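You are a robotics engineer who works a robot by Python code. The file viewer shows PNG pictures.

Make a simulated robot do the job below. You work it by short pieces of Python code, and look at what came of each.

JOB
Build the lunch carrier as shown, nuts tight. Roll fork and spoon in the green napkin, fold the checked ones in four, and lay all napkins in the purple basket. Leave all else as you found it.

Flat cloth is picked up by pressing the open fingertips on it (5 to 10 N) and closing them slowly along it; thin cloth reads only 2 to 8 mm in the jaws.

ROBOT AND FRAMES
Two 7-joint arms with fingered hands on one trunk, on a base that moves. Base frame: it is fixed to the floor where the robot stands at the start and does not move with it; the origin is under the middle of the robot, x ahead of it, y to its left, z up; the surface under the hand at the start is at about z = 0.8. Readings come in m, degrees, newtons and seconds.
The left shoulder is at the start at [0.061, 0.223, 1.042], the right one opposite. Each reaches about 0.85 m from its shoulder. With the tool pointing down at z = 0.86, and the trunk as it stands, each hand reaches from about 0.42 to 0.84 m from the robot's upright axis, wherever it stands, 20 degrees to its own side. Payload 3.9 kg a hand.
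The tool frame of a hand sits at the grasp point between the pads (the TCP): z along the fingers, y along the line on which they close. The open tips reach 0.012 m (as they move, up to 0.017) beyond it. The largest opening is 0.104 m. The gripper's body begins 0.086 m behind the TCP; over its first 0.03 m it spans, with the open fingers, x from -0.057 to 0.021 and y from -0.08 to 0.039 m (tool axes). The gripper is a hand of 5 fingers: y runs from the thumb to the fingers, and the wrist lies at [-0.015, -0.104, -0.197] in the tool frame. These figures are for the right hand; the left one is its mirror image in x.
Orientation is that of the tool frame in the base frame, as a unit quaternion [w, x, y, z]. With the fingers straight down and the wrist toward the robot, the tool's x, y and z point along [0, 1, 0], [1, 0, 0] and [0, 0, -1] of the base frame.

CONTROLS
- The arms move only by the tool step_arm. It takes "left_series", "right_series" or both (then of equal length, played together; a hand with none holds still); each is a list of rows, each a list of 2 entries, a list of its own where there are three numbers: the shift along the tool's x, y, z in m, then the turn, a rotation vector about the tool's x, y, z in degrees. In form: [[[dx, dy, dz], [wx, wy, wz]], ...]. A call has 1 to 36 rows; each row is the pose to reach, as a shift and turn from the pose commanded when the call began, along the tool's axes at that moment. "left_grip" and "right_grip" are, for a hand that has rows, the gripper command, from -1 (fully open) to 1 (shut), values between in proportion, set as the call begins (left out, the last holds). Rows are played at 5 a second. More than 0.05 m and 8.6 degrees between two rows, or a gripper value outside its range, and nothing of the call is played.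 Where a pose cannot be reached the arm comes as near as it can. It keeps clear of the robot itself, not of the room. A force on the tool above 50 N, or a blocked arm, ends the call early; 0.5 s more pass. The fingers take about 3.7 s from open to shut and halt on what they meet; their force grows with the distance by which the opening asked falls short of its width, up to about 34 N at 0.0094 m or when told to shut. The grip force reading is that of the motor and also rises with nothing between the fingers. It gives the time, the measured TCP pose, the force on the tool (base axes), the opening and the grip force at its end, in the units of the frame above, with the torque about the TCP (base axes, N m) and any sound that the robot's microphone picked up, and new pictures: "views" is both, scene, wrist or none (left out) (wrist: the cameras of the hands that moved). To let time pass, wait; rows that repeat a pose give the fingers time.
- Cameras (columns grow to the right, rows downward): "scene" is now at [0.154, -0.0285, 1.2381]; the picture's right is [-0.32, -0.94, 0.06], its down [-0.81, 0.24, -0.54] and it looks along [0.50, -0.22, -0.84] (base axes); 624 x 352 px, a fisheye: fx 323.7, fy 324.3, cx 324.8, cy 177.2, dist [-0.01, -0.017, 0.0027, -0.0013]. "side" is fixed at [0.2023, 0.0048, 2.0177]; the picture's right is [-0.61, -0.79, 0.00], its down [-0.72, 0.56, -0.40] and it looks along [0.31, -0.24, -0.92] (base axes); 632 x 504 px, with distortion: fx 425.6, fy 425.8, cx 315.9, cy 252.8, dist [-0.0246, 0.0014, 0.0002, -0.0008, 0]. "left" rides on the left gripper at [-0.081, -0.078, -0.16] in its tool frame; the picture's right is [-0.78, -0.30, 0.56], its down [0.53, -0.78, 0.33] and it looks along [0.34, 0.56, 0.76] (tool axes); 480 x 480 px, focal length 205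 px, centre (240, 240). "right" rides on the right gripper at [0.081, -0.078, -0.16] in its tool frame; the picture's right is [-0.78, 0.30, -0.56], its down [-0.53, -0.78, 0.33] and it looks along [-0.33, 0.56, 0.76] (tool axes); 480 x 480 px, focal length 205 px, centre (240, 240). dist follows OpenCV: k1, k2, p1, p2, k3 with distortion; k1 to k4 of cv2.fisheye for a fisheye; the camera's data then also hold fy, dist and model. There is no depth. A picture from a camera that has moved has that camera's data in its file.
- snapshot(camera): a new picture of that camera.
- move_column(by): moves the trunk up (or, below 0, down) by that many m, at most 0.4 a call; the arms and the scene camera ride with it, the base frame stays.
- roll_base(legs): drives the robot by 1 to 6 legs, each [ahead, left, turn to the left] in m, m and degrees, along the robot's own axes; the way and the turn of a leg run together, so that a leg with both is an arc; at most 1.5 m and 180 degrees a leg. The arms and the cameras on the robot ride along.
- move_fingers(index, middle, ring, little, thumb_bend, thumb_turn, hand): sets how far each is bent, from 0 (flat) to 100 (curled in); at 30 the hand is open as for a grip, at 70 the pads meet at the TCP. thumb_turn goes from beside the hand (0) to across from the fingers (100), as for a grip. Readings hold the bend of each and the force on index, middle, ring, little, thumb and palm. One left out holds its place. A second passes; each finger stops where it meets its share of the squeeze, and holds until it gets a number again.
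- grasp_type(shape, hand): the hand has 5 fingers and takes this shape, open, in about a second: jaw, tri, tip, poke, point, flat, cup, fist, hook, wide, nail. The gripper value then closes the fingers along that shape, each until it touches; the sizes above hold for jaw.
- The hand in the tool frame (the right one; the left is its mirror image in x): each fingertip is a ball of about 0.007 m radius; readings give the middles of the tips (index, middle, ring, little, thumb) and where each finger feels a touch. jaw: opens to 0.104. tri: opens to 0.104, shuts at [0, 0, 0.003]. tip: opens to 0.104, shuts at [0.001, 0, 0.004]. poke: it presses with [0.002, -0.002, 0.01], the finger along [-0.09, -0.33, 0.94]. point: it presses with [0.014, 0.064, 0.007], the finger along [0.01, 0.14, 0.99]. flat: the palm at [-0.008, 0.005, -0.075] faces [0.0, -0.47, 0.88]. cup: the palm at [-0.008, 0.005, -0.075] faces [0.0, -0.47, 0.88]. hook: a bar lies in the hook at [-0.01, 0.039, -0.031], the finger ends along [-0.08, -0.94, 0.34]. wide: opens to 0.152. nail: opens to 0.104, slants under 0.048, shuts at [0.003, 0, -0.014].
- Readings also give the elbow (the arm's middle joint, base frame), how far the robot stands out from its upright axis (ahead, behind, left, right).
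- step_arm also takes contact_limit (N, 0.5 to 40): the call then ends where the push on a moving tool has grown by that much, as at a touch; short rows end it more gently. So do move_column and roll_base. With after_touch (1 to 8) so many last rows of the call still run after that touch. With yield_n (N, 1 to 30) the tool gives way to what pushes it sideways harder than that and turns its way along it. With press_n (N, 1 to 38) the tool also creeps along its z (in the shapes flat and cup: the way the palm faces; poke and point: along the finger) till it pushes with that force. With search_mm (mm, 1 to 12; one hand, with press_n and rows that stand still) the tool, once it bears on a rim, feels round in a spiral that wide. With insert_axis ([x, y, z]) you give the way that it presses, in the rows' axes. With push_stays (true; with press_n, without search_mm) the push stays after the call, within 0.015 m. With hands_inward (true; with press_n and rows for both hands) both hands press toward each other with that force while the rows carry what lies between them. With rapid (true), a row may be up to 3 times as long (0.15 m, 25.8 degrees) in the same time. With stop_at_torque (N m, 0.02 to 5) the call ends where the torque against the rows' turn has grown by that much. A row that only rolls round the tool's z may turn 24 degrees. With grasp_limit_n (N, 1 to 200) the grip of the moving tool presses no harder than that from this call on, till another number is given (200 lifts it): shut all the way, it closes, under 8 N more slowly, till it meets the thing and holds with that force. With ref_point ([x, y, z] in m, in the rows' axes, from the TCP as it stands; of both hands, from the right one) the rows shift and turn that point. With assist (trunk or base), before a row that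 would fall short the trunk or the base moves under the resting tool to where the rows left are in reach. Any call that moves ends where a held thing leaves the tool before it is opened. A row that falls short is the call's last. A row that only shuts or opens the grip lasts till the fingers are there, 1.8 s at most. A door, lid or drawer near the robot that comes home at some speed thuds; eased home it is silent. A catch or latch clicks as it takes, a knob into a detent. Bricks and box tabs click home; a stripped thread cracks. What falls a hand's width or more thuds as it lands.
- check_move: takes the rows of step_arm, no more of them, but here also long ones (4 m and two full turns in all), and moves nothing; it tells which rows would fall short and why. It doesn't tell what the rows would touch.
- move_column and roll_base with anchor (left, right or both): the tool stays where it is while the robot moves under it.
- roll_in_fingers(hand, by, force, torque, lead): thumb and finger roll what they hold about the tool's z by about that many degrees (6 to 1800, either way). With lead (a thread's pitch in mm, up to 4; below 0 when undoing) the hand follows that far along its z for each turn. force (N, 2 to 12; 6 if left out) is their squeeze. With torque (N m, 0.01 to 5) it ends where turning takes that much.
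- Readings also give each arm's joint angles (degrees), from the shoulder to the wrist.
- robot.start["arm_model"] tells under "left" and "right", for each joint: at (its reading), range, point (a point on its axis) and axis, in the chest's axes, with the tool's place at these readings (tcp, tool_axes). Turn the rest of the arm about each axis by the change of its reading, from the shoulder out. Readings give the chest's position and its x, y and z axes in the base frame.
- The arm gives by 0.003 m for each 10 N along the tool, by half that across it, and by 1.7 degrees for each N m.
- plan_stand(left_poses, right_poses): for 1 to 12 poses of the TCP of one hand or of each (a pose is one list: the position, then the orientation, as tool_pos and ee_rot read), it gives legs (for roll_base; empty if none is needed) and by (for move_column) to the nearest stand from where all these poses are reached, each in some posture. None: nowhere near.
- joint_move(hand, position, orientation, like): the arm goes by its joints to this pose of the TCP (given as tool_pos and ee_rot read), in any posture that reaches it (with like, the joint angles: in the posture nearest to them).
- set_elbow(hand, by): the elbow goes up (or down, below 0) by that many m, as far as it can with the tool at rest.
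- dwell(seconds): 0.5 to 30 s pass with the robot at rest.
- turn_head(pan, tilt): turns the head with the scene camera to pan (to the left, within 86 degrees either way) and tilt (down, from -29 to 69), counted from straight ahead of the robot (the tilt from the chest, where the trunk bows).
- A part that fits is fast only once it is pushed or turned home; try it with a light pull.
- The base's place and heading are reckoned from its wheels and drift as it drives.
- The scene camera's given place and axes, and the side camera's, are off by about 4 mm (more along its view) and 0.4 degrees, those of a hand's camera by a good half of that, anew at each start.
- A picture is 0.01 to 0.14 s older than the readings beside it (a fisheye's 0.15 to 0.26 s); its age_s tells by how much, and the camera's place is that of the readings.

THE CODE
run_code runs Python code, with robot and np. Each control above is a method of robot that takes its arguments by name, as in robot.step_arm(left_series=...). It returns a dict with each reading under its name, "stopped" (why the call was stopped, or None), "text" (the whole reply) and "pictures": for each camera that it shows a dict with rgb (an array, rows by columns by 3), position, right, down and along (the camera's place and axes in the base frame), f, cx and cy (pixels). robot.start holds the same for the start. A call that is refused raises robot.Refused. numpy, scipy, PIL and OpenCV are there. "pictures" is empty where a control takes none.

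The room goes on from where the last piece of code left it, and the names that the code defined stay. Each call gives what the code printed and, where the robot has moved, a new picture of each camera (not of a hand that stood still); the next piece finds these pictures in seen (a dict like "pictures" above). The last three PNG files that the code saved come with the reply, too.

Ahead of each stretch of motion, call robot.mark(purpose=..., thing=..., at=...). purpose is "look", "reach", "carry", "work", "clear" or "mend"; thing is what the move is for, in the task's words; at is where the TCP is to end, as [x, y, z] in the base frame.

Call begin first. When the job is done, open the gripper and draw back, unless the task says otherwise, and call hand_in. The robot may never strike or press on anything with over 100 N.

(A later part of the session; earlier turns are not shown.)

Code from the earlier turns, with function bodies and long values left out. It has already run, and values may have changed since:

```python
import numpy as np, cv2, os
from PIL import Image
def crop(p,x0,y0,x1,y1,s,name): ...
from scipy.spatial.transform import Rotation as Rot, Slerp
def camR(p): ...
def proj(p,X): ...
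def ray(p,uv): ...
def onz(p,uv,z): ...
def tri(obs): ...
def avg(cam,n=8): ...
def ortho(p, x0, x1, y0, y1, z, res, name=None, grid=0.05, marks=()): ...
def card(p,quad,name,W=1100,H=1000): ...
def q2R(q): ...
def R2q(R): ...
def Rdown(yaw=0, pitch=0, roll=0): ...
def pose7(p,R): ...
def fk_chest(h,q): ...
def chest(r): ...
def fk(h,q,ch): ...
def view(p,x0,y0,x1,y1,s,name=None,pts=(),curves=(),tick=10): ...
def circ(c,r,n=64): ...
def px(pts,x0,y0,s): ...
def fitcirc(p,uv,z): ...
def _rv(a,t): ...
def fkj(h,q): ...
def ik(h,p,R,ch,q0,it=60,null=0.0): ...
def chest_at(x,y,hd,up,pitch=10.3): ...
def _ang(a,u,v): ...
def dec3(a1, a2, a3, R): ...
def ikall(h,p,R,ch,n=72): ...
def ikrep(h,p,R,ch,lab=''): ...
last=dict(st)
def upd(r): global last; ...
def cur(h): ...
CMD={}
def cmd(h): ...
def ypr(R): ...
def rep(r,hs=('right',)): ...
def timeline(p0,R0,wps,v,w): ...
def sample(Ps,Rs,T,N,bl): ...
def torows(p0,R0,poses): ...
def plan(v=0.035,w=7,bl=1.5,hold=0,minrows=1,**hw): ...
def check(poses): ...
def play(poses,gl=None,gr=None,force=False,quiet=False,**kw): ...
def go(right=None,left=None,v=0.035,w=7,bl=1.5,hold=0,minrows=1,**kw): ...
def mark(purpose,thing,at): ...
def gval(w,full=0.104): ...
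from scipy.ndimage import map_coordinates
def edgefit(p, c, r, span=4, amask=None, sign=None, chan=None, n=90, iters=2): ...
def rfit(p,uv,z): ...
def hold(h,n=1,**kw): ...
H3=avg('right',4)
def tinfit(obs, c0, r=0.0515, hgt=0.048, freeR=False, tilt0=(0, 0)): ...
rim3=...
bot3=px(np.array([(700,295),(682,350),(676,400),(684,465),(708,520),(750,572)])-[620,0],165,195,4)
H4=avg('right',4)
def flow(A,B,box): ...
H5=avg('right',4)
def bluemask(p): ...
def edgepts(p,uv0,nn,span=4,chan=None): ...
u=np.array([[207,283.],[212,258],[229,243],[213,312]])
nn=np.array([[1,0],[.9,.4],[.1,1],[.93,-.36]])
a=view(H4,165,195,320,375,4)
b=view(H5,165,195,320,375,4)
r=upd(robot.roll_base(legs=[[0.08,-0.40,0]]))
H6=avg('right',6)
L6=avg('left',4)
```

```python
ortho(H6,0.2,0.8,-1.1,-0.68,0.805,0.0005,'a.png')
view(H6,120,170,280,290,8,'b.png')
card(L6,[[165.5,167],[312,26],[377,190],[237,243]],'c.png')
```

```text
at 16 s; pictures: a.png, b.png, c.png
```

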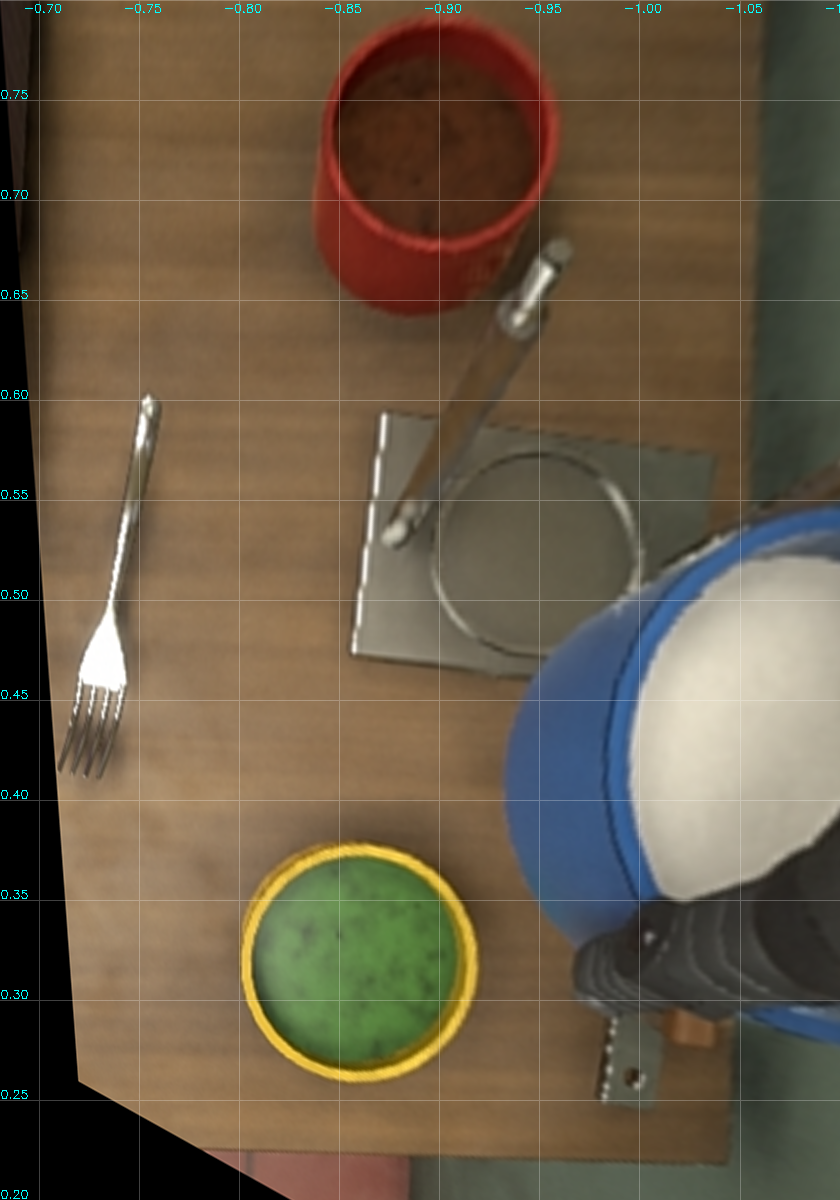

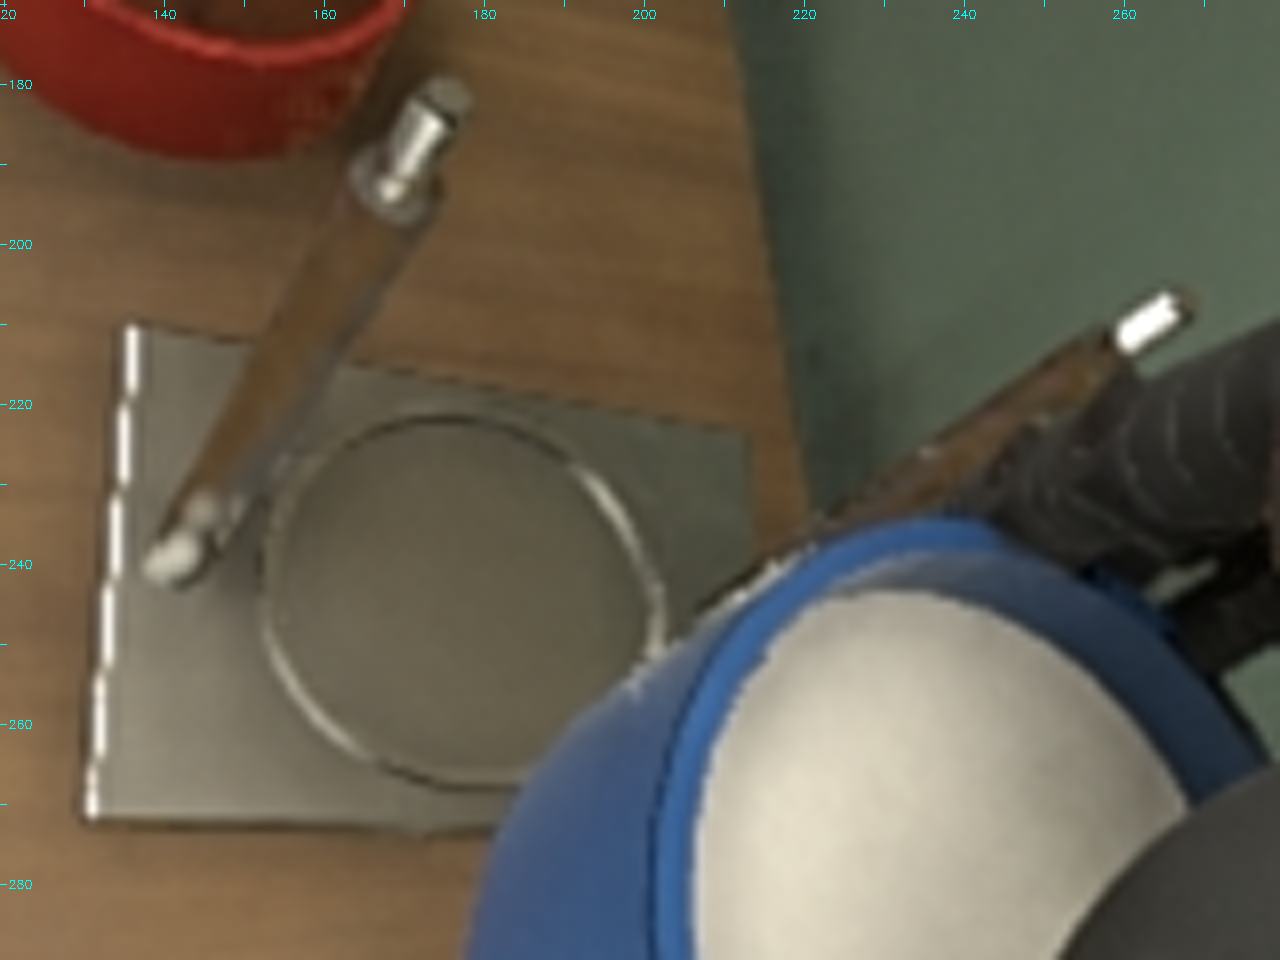

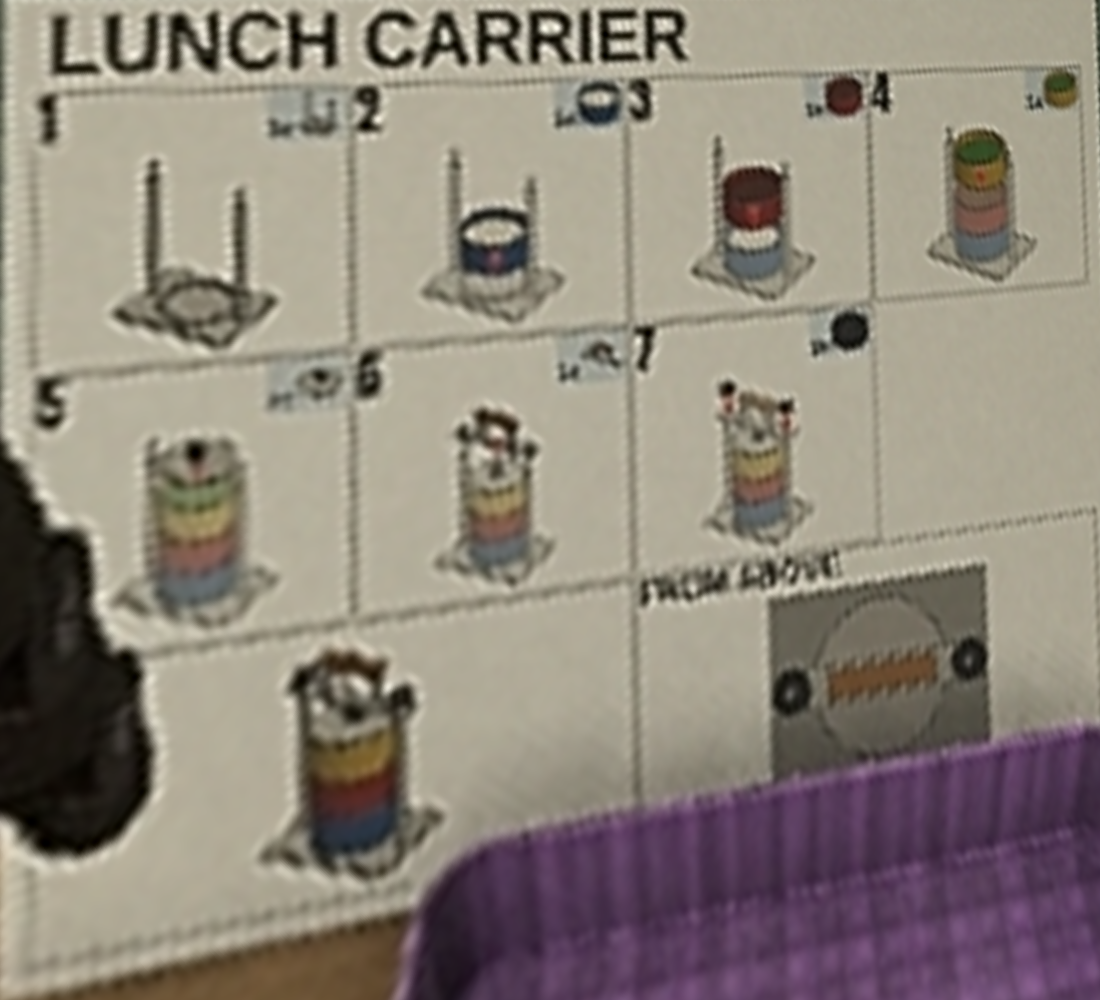

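```python
ringpx=px([(445,416),(350,440),(290,505),(265,600),(290,685),(370,760),(480,785),(560,455),(625,530),(658,615)],120,170,8)
for z in(.805,.808,.811): print(z,fitcirc(H6,ringpx,z))
print('corners',onz(H6,px([(128,324),(748,433),(84,822)],120,170,8),.805))
for z in(.98,1.0,1.005,1.01): print(z,onz(H6,px([(447,97),(1176,304),(395,182)],120,170,8),z)[:,:2].ravel())
print('foot',onz(H6,px([(183,555)],120,170,8),.805))
rim6=rim3+[-0.2,0.8]; bot6=bot3+[-0.2,0.8]
p,R=cur('right')
x,n,e,cv=tinfit([(H6,rim6,0),(H6,bot6,1)],p+R@[-.015,-.002,-.007]); print(x,n,e)
tin_t=R.T@(x[:3]-p); tin_n=R.T@n; print(tin_t,tin_n)
def level(Rd,n_t):
    v=Rd@n_t; ax=np.cross(v,[0,0,1.]); s=np.linalg.norm(ax)
    return Rot.from_rotvec(ax/max(s,1e-9)*np.arcsin(s)).as_matrix()@Rd
ring=np.array([0.5218,-0.948]); Rp=level(Rdown(-14),tin_n); print(ypr(Rp))
def tcp_for(c,R,t): return np.asarray(c,float)-R@t
nrm=np.array([np.cos(np.radians(-7.7)),np.sin(np.radians(-7.7))])
w1=tcp_for(np.r_[ring-0.085*nrm,1.0],Rp,tin_t); w2=tcp_for(np.r_[ring,0.93],Rp,tin_t); w3=tcp_for(np.r_[ring,0.885],Rp,tin_t)
pl=plan(right=[(w1,Rp),(w2,Rp),(w3,Rp)],v=0.025,w=6); print(len(pl['right']),check(pl))
view(H6,165,195,320,375,5,'a.png',curves=cv)
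```

```text
0.805 [ 0.5221 -0.9478  0.0506  0.0008]
0.808 [ 0.5212 -0.9467  0.0503  0.0008]
0.811 [ 0.5202 -0.9456  0.0499  0.0008]
corners [[ 0.5937 -0.8713  0.805 ]
 [ 0.5725 -1.0382  0.805 ]
 [ 0.4723 -0.8555  0.805 ]]
0.98 [ 0.5504 -0.8884  0.5285 -1.0428  0.5333 -0.8783]
1.0 [ 0.5363 -0.8803  0.5164 -1.0209  0.5208 -0.8711]
1.005 [ 0.5328 -0.8783  0.5133 -1.0154  0.5176 -0.8693]
1.01 [ 0.5292 -0.8763  0.5103 -1.0099  0.5145 -0.8675]
foot [[ 0.534  -0.8796  0.805 ]]
[ 0.4003 -0.9196  1.0502  0.0551  0.0149] [ 0.0149 -0.055   0.9984] 0.4431391327622607
[-0.0154 -0.0026 -0.0071] [-0.0384  0.0428 -0.9983]
[-14.    2.5  -2.2]
12 every row is in reach
at 16 s; pictures: scene, side, a.png
```

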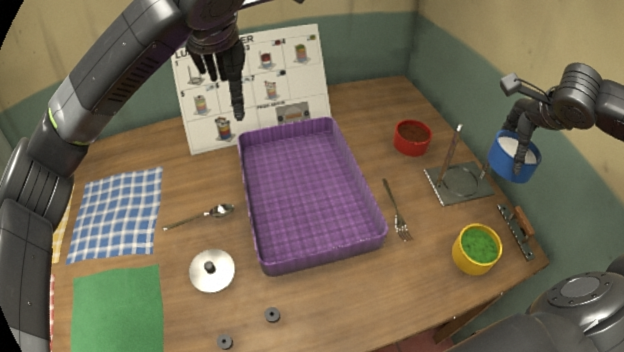

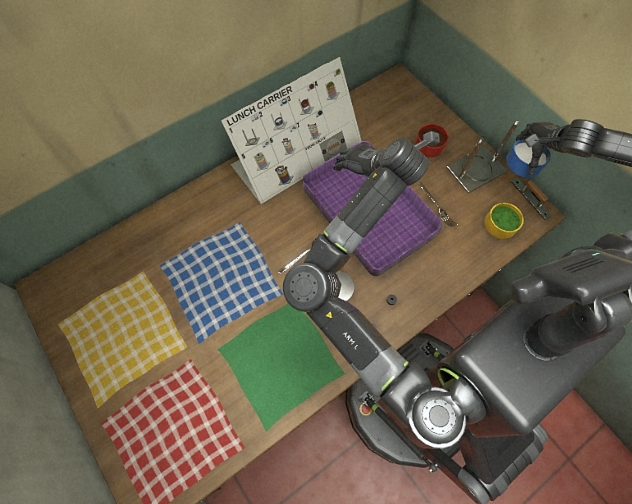

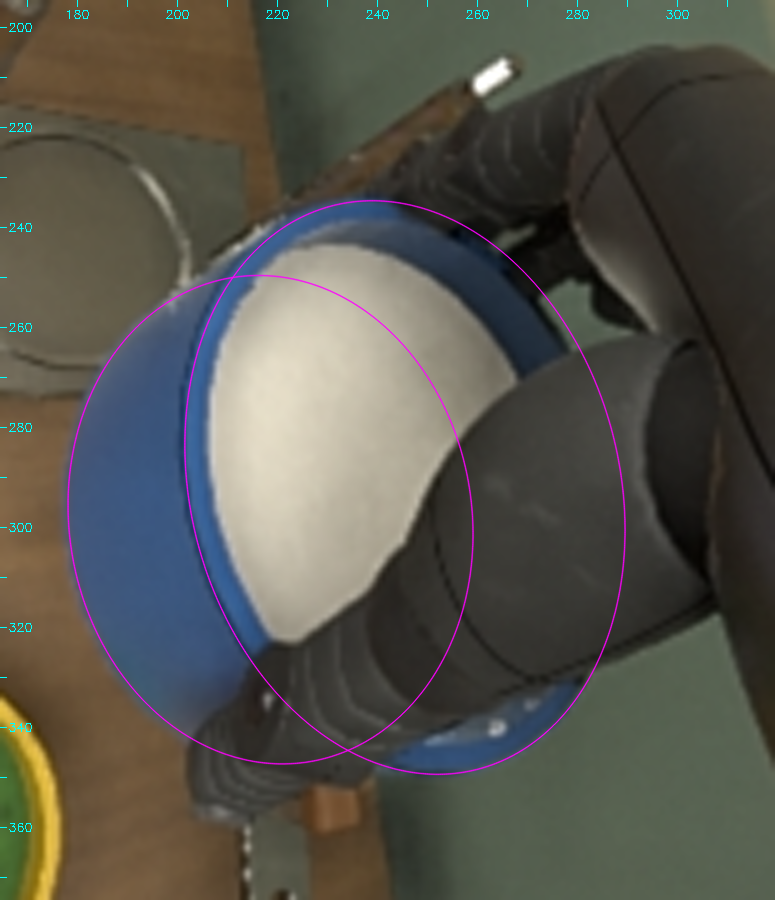

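```python
mark('carry','blue tin',w3-[0,0,0.03])
r=play(pl); print(last['stands out'],last['right_fingertips'])
H7=avg('right',6); C7=avg('scene',6)
p,R=cur('right')
view(H7,130,170,320,375,5,'a.png',curves=[circ(np.r_[ring,.807],.0505),circ(p+R@tin_t,.0515),circ(p+R@tin_t-[0,0,.048],.0515)])
view(C7,410,110,530,230,8,'b.png')
```

```text
t 19.0 stopped: None
   * right_touch : [[0.0051, 0.0463, -0.0048], [-0.011, 0.0499, 0.0046], [-0.0269, 0.0487, 0.0006], None, [-0.0001, -0.049, -0.0109]]
   * right joints allow a turn about the tool's z of : [170.0, -130.0]
  right [0.5285, -0.9331, 0.8776] ypr [-14.3   2.3  -2.2] F [-0.2, 0.0, -3.4] M [0.04, -0.06, 0.0] w 0.0998 gf 17.7
     ff [3.3, 7.5, 5.2, 0.0, 15.1, 0.0] q [25.9, 83.3, -42.5, 96.7, 53.7, -40.9, 41.0] elb [0.13, -0.949, 1.163]
[0.58, 0.36, 0.31, 0.61] [[0.0058, 0.0542, 0.0037], [-0.0112, 0.0545, 0.0052], [-0.028, 0.0534, 0.0015], [-0.043, 0.0499, -0.0167], [-0.0016, -0.059, 0.0025]]
at 19 s; pictures: scene, right, side, a.png, b.png
```

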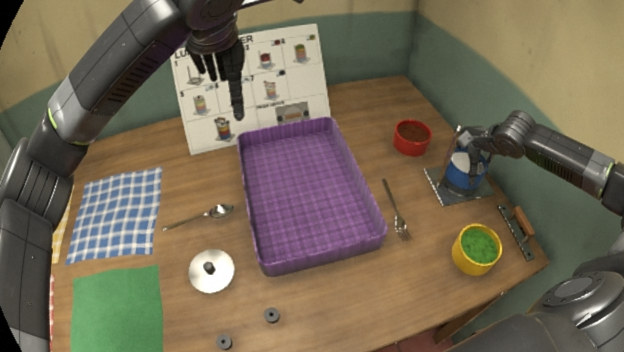

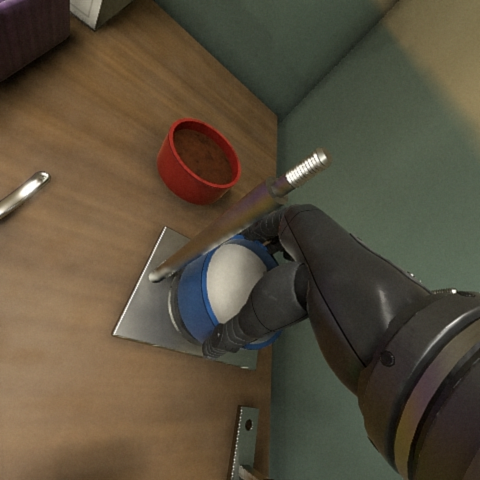

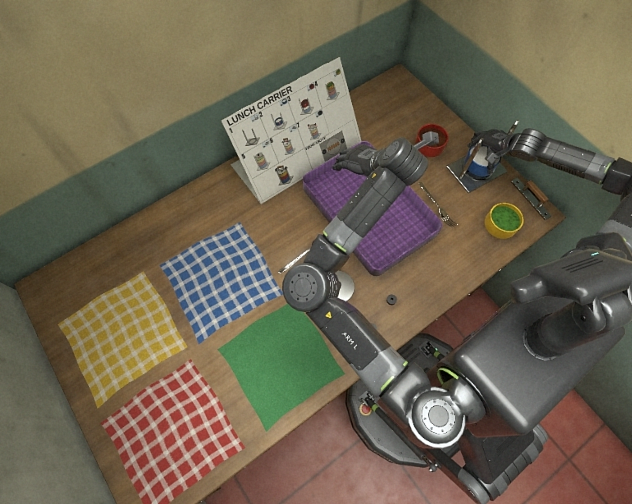

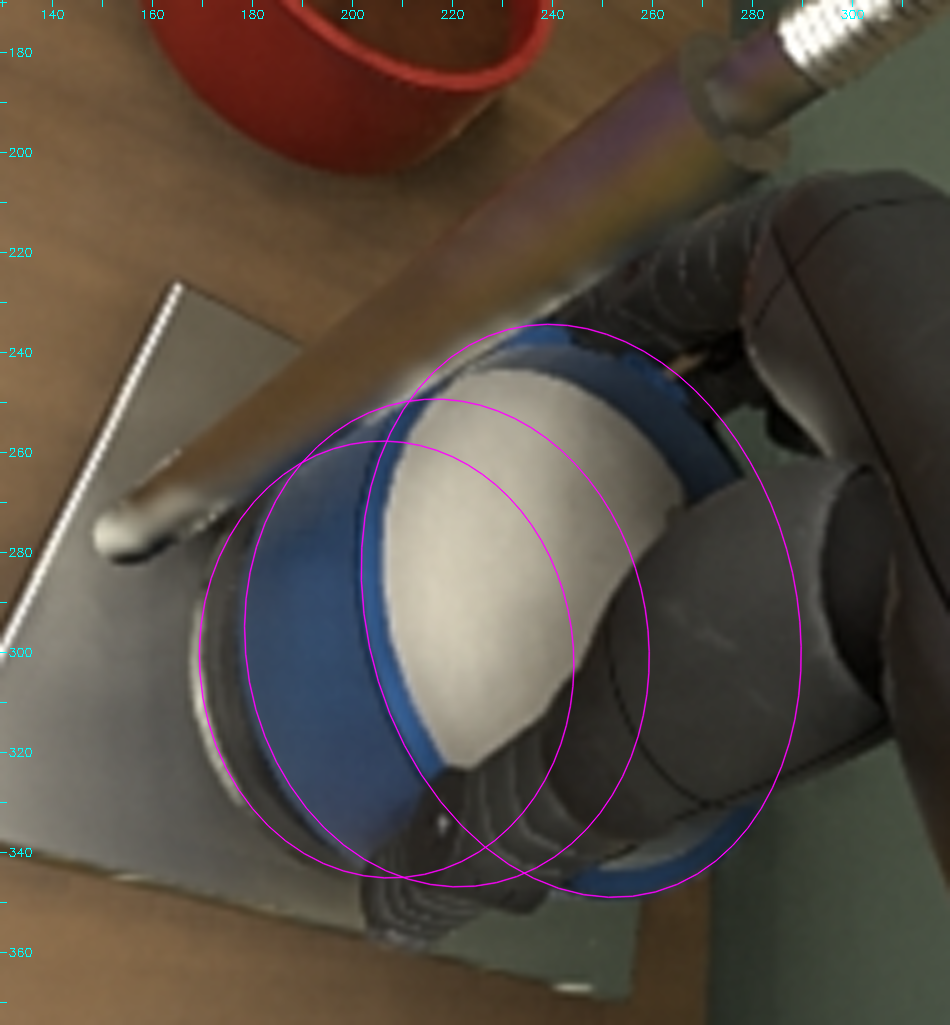

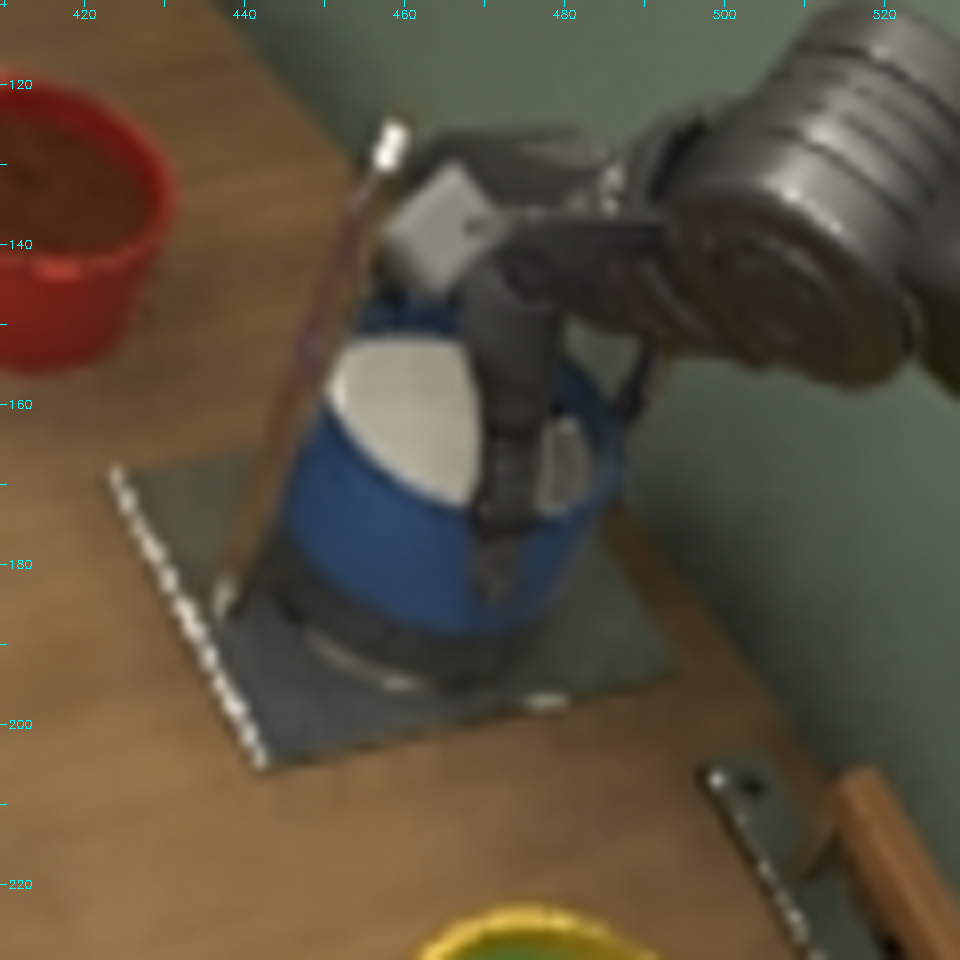

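```python
view(H7,100,215,270,380,6,'a.png'); view(H7,260,135,345,215,10,'b.png')
print(tri([(H6,px((128,324),120,170,8)),(H7,px((177,282),130,170,5))]))
print(tri([(H6,px((84,822),120,170,8)),(H7,(111.3,335.0))]))
for z in(.802,.805,.808): 
    X=onz(H7,np.array([px((177,282),130,170,5),px((630,998),130,170,5),(111.3,335.0)]),z); print(z,X[:,:2].ravel(),(X[0]+X[1])[:2]/2)
```

```text
(array([ 0.6011, -0.8752,  0.7899]), [array([0.6, 0.1]), array([-0.8, -0.4])])
(array([ 0.4717, -0.8558,  0.8077]), [array([ 0.5, -0. ]), array([-0.9, -0.2])])
0.802 [ 0.5942 -0.8739  0.4505 -1.0268  0.4717 -0.8572] [ 0.5224 -0.9504]
0.805 [ 0.5925 -0.8733  0.4508 -1.0243  0.4716 -0.8568] [ 0.5216 -0.9488]
0.808 [ 0.5908 -0.8727  0.451  -1.0217  0.4716 -0.8565] [ 0.5209 -0.9472]
at 19 s; pictures: a.png, b.png
```

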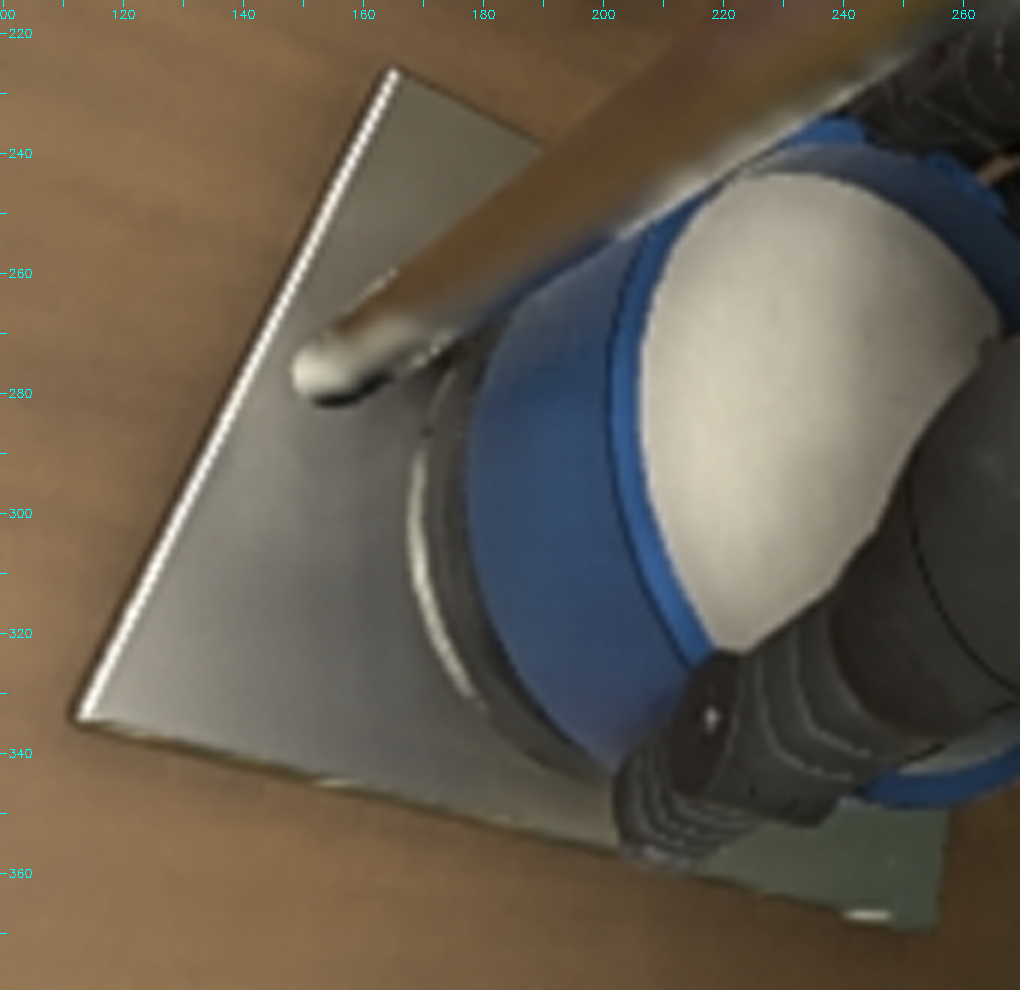

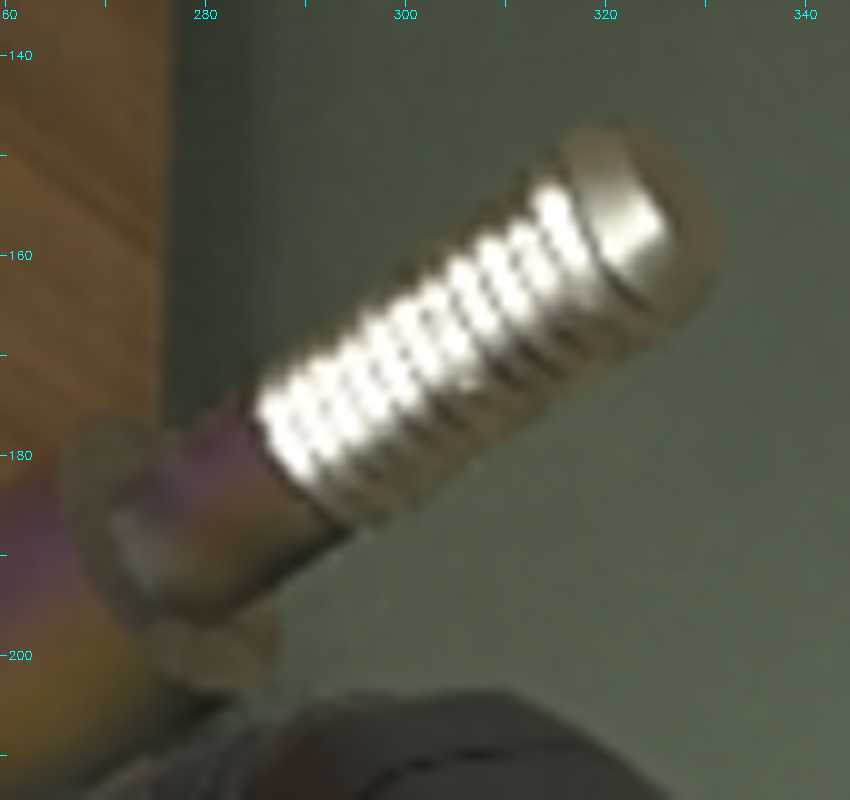

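```python
print(tri([(H6,px((447,97),120,170,8)),(H7,px((672,205),260,135,10))]))
p0,R0=cmd('right'); print(cur('right')[0]+cur('right')[1]@tin_t)
tgt=tcp_for(np.r_[ring,0.851],R0,tin_t)
mark('carry','blue tin',tgt)
r=go(right=[(tgt+[0,0,0.016],R0,0.006),(tgt,R0,0.002)],bl=0.5,contact_limit=4)
p,R=cur('right'); print('rim',p+R@tin_t, last['right_touch'])
H8=avg('right',6); C8=avg('scene',6)
view(H8,130,190,320,385,5,'a.png'); view(C8,410,110,530,230,8,'b.png')
```

```text
(array([ 0.5303, -0.8779,  1.0075]), [array([0.6, 0.6]), array([-0.9, -2.3])])
[ 0.5219 -0.947   0.8852]
t 21.2 stopped: stopped in row 8 (right hand): the force on the tool changed by as much as was asked; the commanded pose now lies on the row's line, as far along as the tool got
   * right_touch : [[0.0051, 0.0458, -0.0046], [-0.0113, 0.0504, 0.0053], [-0.0265, 0.048, 0.0006], None, [0.0003, -0.049, -0.0112]]
   * right joints allow a turn about the tool's z of : [180.0, -10.0]
   * stopped in row 8 (right hand) : the force on the tool changed by as much as was asked; the commanded pose now lies on the row's line, as far along as the tool got
  right [0.5287, -0.9332, 0.856] ypr [-14.3   2.4  -2.2] F [-0.7, 0.1, -2.0] M [-0.02, -0.13, -0.02] w 0.0998 gf 17.7
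     ff [3.4, 7.3, 4.9, 0.0, 15.2, 0.1] q [24.4, 81.3, -43.2, 95.0, 50.9, -39.0, 42.3] elb [0.133, -0.947, 1.152]
rim [ 0.5221 -0.9471  0.8636] [[0.0051, 0.0458, -0.0046], [-0.0113, 0.0504, 0.0053], [-0.0265, 0.048, 0.0006], None, [0.0003, -0.049, -0.0112]]
at 21 s; pictures: scene, right, side, a.png, b.png
```

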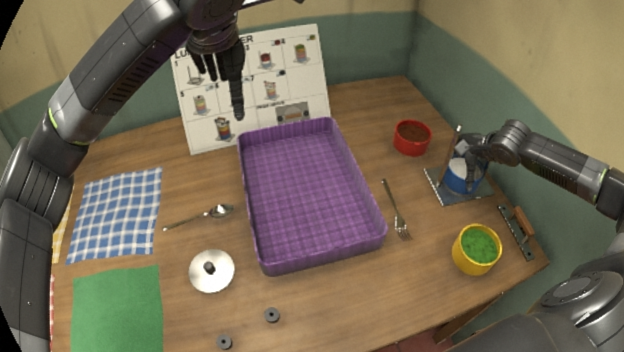

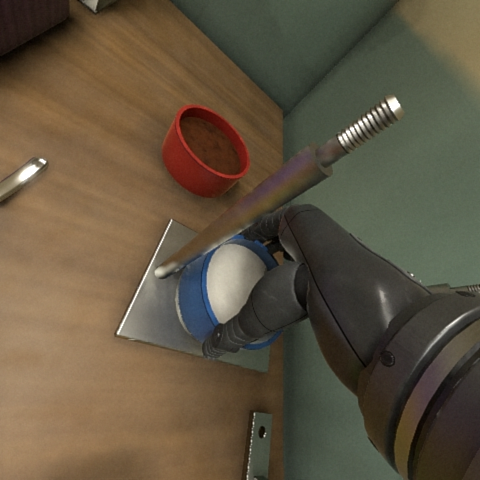

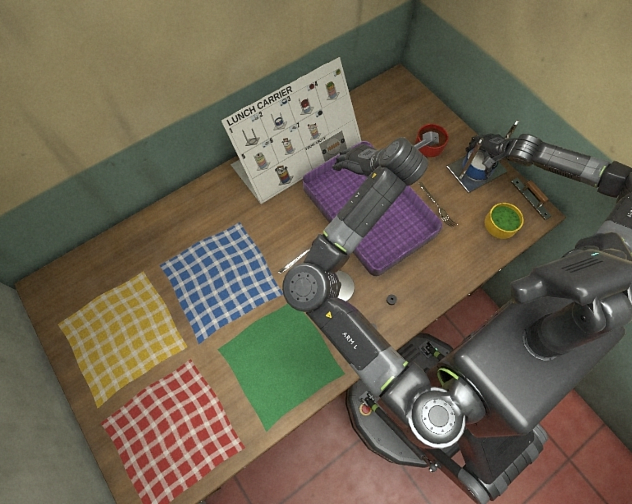

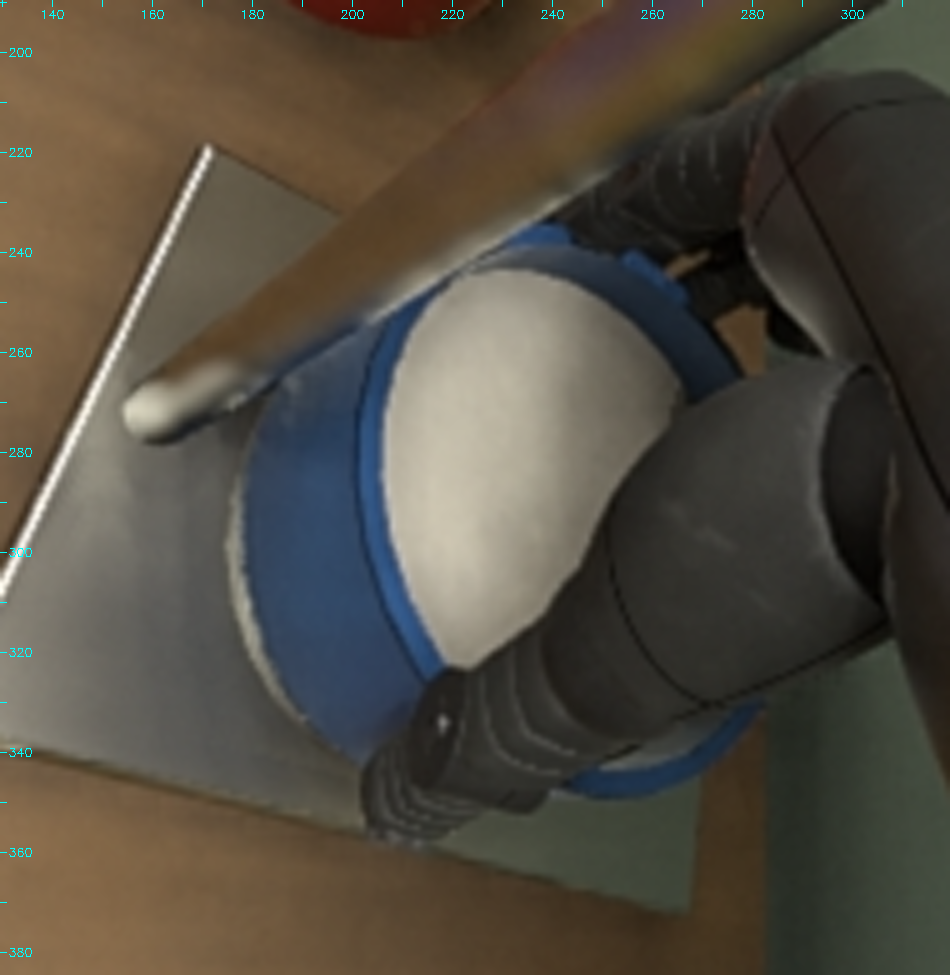

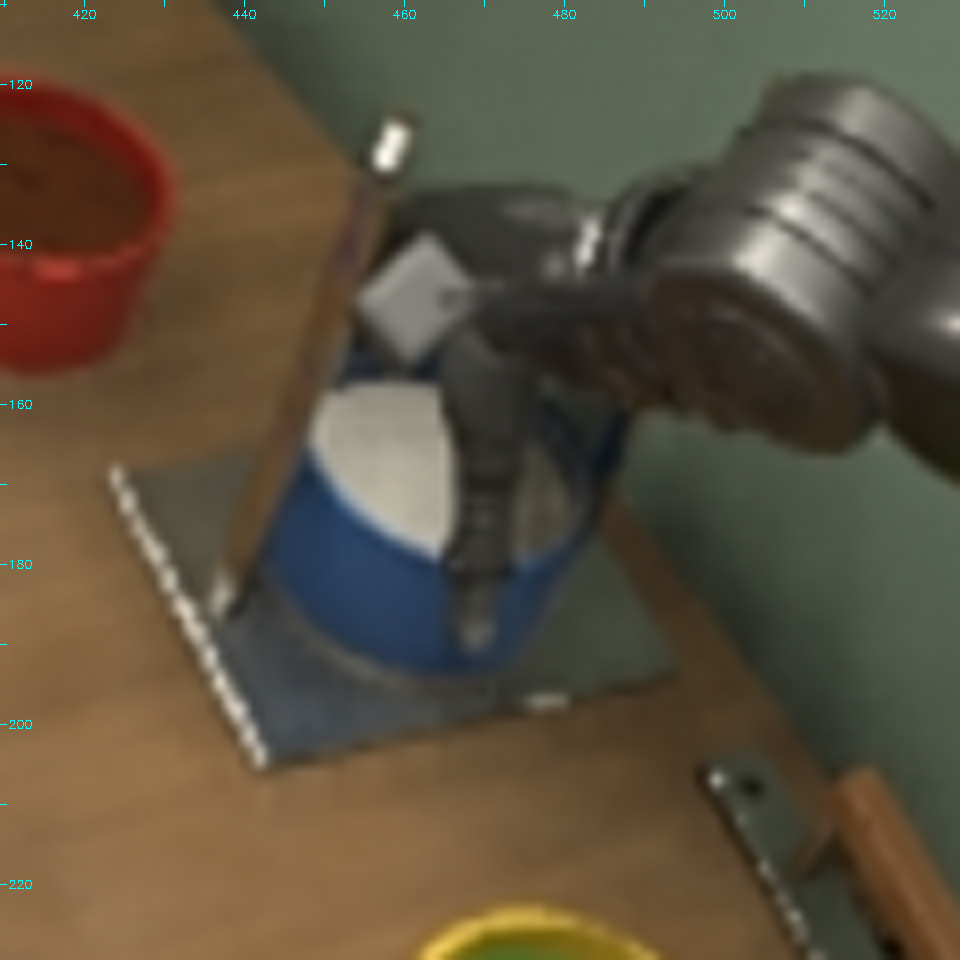

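```python
p0,R0=cur('right')
mark('carry','blue tin',p0+[-0.0025,0.002,-0.005])
poses={'right':[(p0+np.array([-0.0025,0.002,0])*k/3,R0) for k in(1,2,3,3,3,3)]}
r=play(poses,press_n=3,force=True)
p,R=cur('right'); print('rim',p+R@tin_t, last['right_touch'])
H9=avg('right',6); C9=avg('scene',6)
view(H9,130,190,320,385,5,'a.png'); view(C9,410,110,530,230,8,'b.png')
```

```text
t 22.6 stopped: None
   * left_mean force : [-0.11, 0.08, -0.04]
   * right_mean force : [1.8, -2.34, 0.03]
   * right_touch : [[0.0031, 0.0474, -0.0039], [-0.0115, 0.0506, 0.0046], [-0.0274, 0.0495, 0.001], None, [-0.0015, -0.0487, -0.0106]]
   * right joints allow a turn about the tool's z of : [180.0, -10.0]
  right [0.5269, -0.9323, 0.8556] ypr [-14.2   2.6  -2.3] F [2.1, -2.7, -0.1] M [-0.07, -0.1, 0.05] w 0.0987 gf 18.1
     ff [3.0, 8.9, 5.6, 0.0, 13.6, 0.1] q [24.0, 81.7, -43.3, 95.6, 50.2, -38.7, 43.3] elb [0.132, -0.948, 1.154]
rim [ 0.5203 -0.9462  0.8632] [[0.0031, 0.0474, -0.0039], [-0.0115, 0.0506, 0.0046], [-0.0274, 0.0495, 0.001], None, [-0.0015, -0.0487, -0.0106]]
at 23 s; pictures: scene, side, a.png, b.png
```

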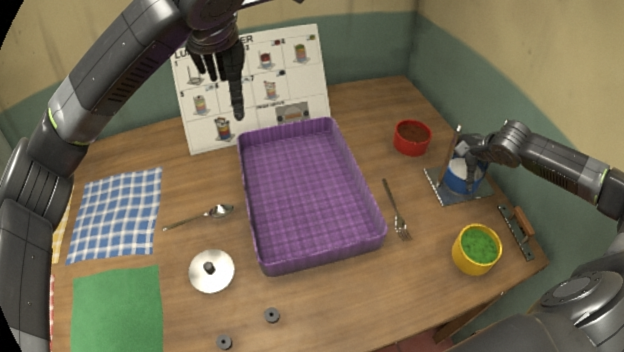

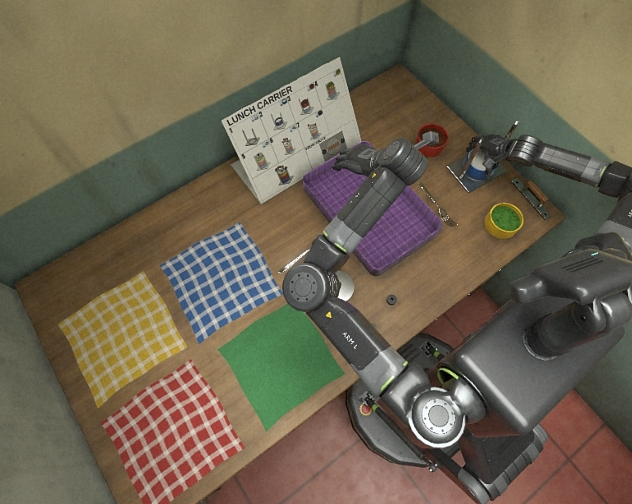

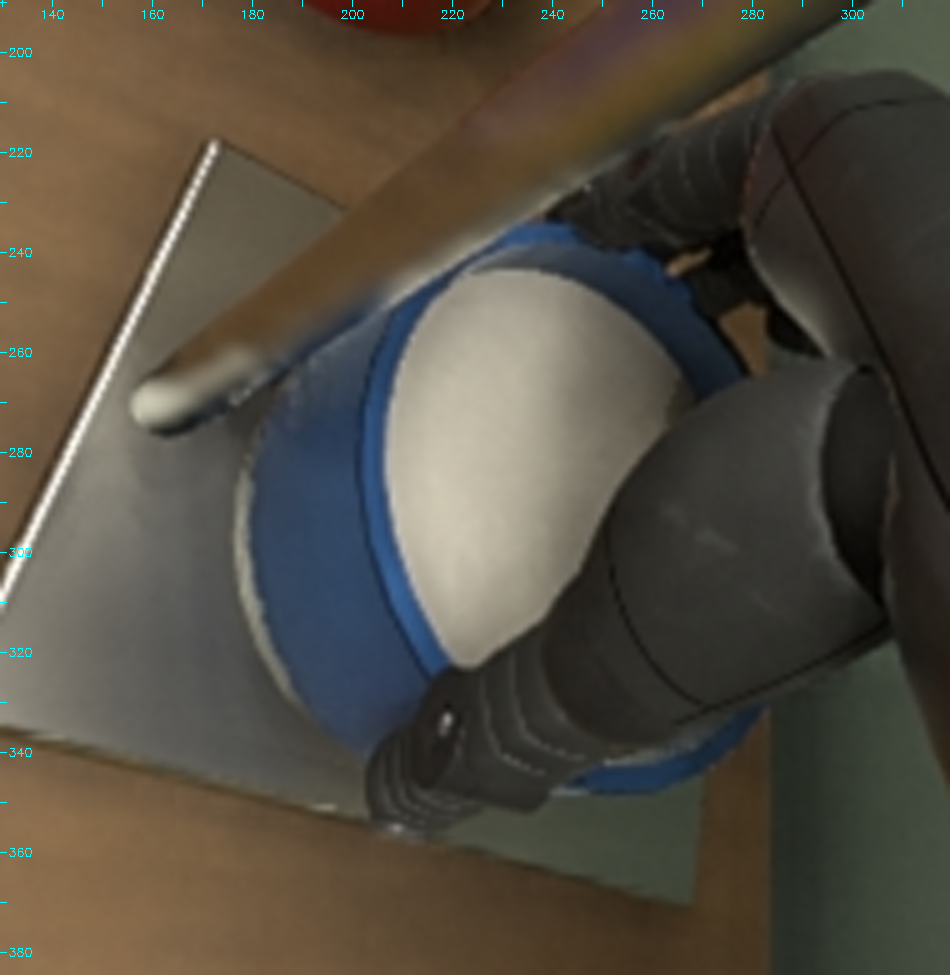

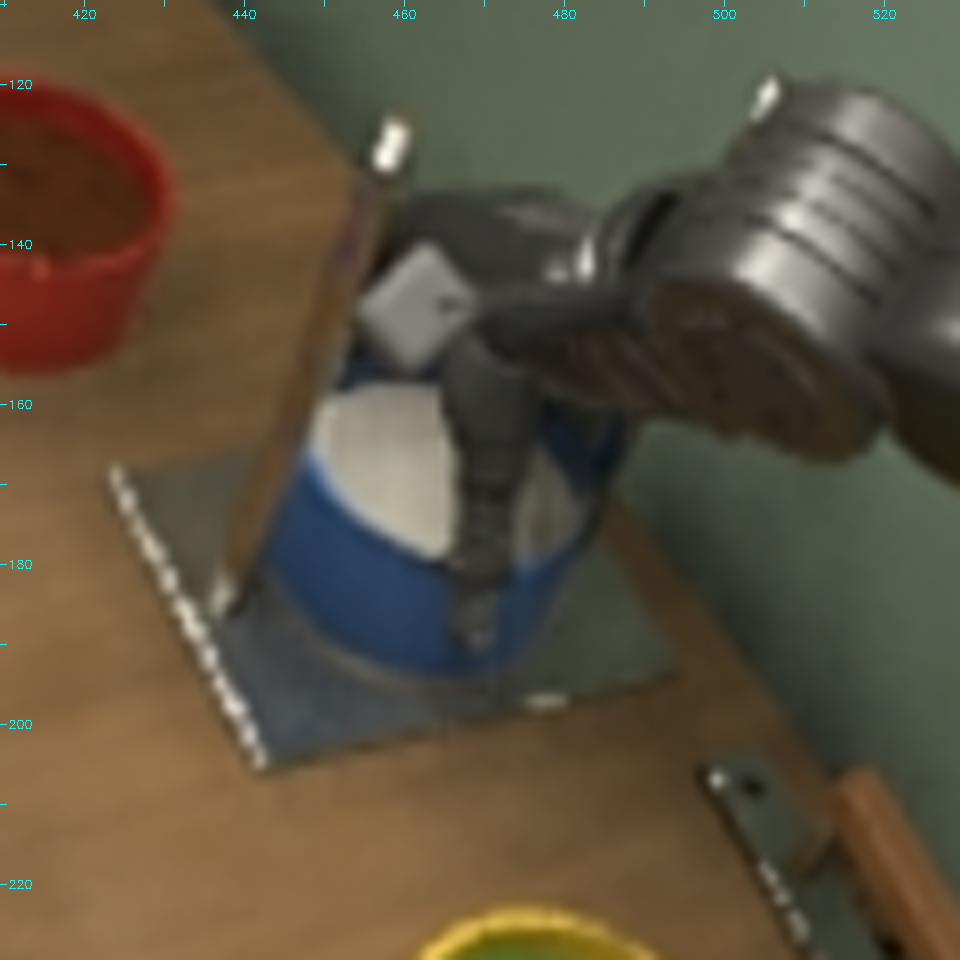

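```python
print('wall at floor',onz(H6,np.array([(162.5,440),(166,478)]),0.0))
p0,R0=cur('right')
mark('carry','lunch carrier frame',p0+[0,0.045,0])
poses={'right':[(p0+np.array([0.001,0.014,0])*k,R0) for k in(0,.1,.3,.5,.75,1,1)]}
r=play(poses,press_n=7,force=True)
p,R=cur('right'); print('rim',p+R@tin_t, last['right_touch'])
H10=avg('right',6); C10=avg('scene',6)
view(H10,130,190,320,385,5,'a.png'); view(C10,410,110,530,230,8,'b.png')
```

```text
wall at floor [[-0.149  -1.061   0.    ]
 [-0.2877 -1.0623  0.    ]]
t 24.3 stopped: None
   * right_touch : [[0.0042, 0.0455, -0.0053], [-0.012, 0.0521, 0.0045], [-0.0282, 0.0503, 0.0007], [-0.0417, 0.0461, -0.0088], [-0.0036, -0.0489, -0.0114]]
   * right joints allow a turn about the tool's z of : [170.0, -10.0]
  right [0.5282, -0.9234, 0.8563] ypr [-14.4   3.1  -2.8] F [2.1, -9.7, 5.5] M [-0.14, -0.22, 0.07] w 0.0959 gf 17.8
     ff [2.9, 11.8, 5.7, 0.3, 14.7, 0.1] q [23.9, 81.1, -42.9, 97.3, 47.0, -40.3, 46.1] elb [0.133, -0.947, 1.15]
rim [ 0.5215 -0.9372  0.864 ] [[0.0042, 0.0455, -0.0053], [-0.012, 0.0521, 0.0045], [-0.0282, 0.0503, 0.0007], [-0.0417, 0.0461, -0.0088], [-0.0036, -0.0489, -0.0114]]
at 24 s; pictures: scene, right, side, a.png, b.png
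```

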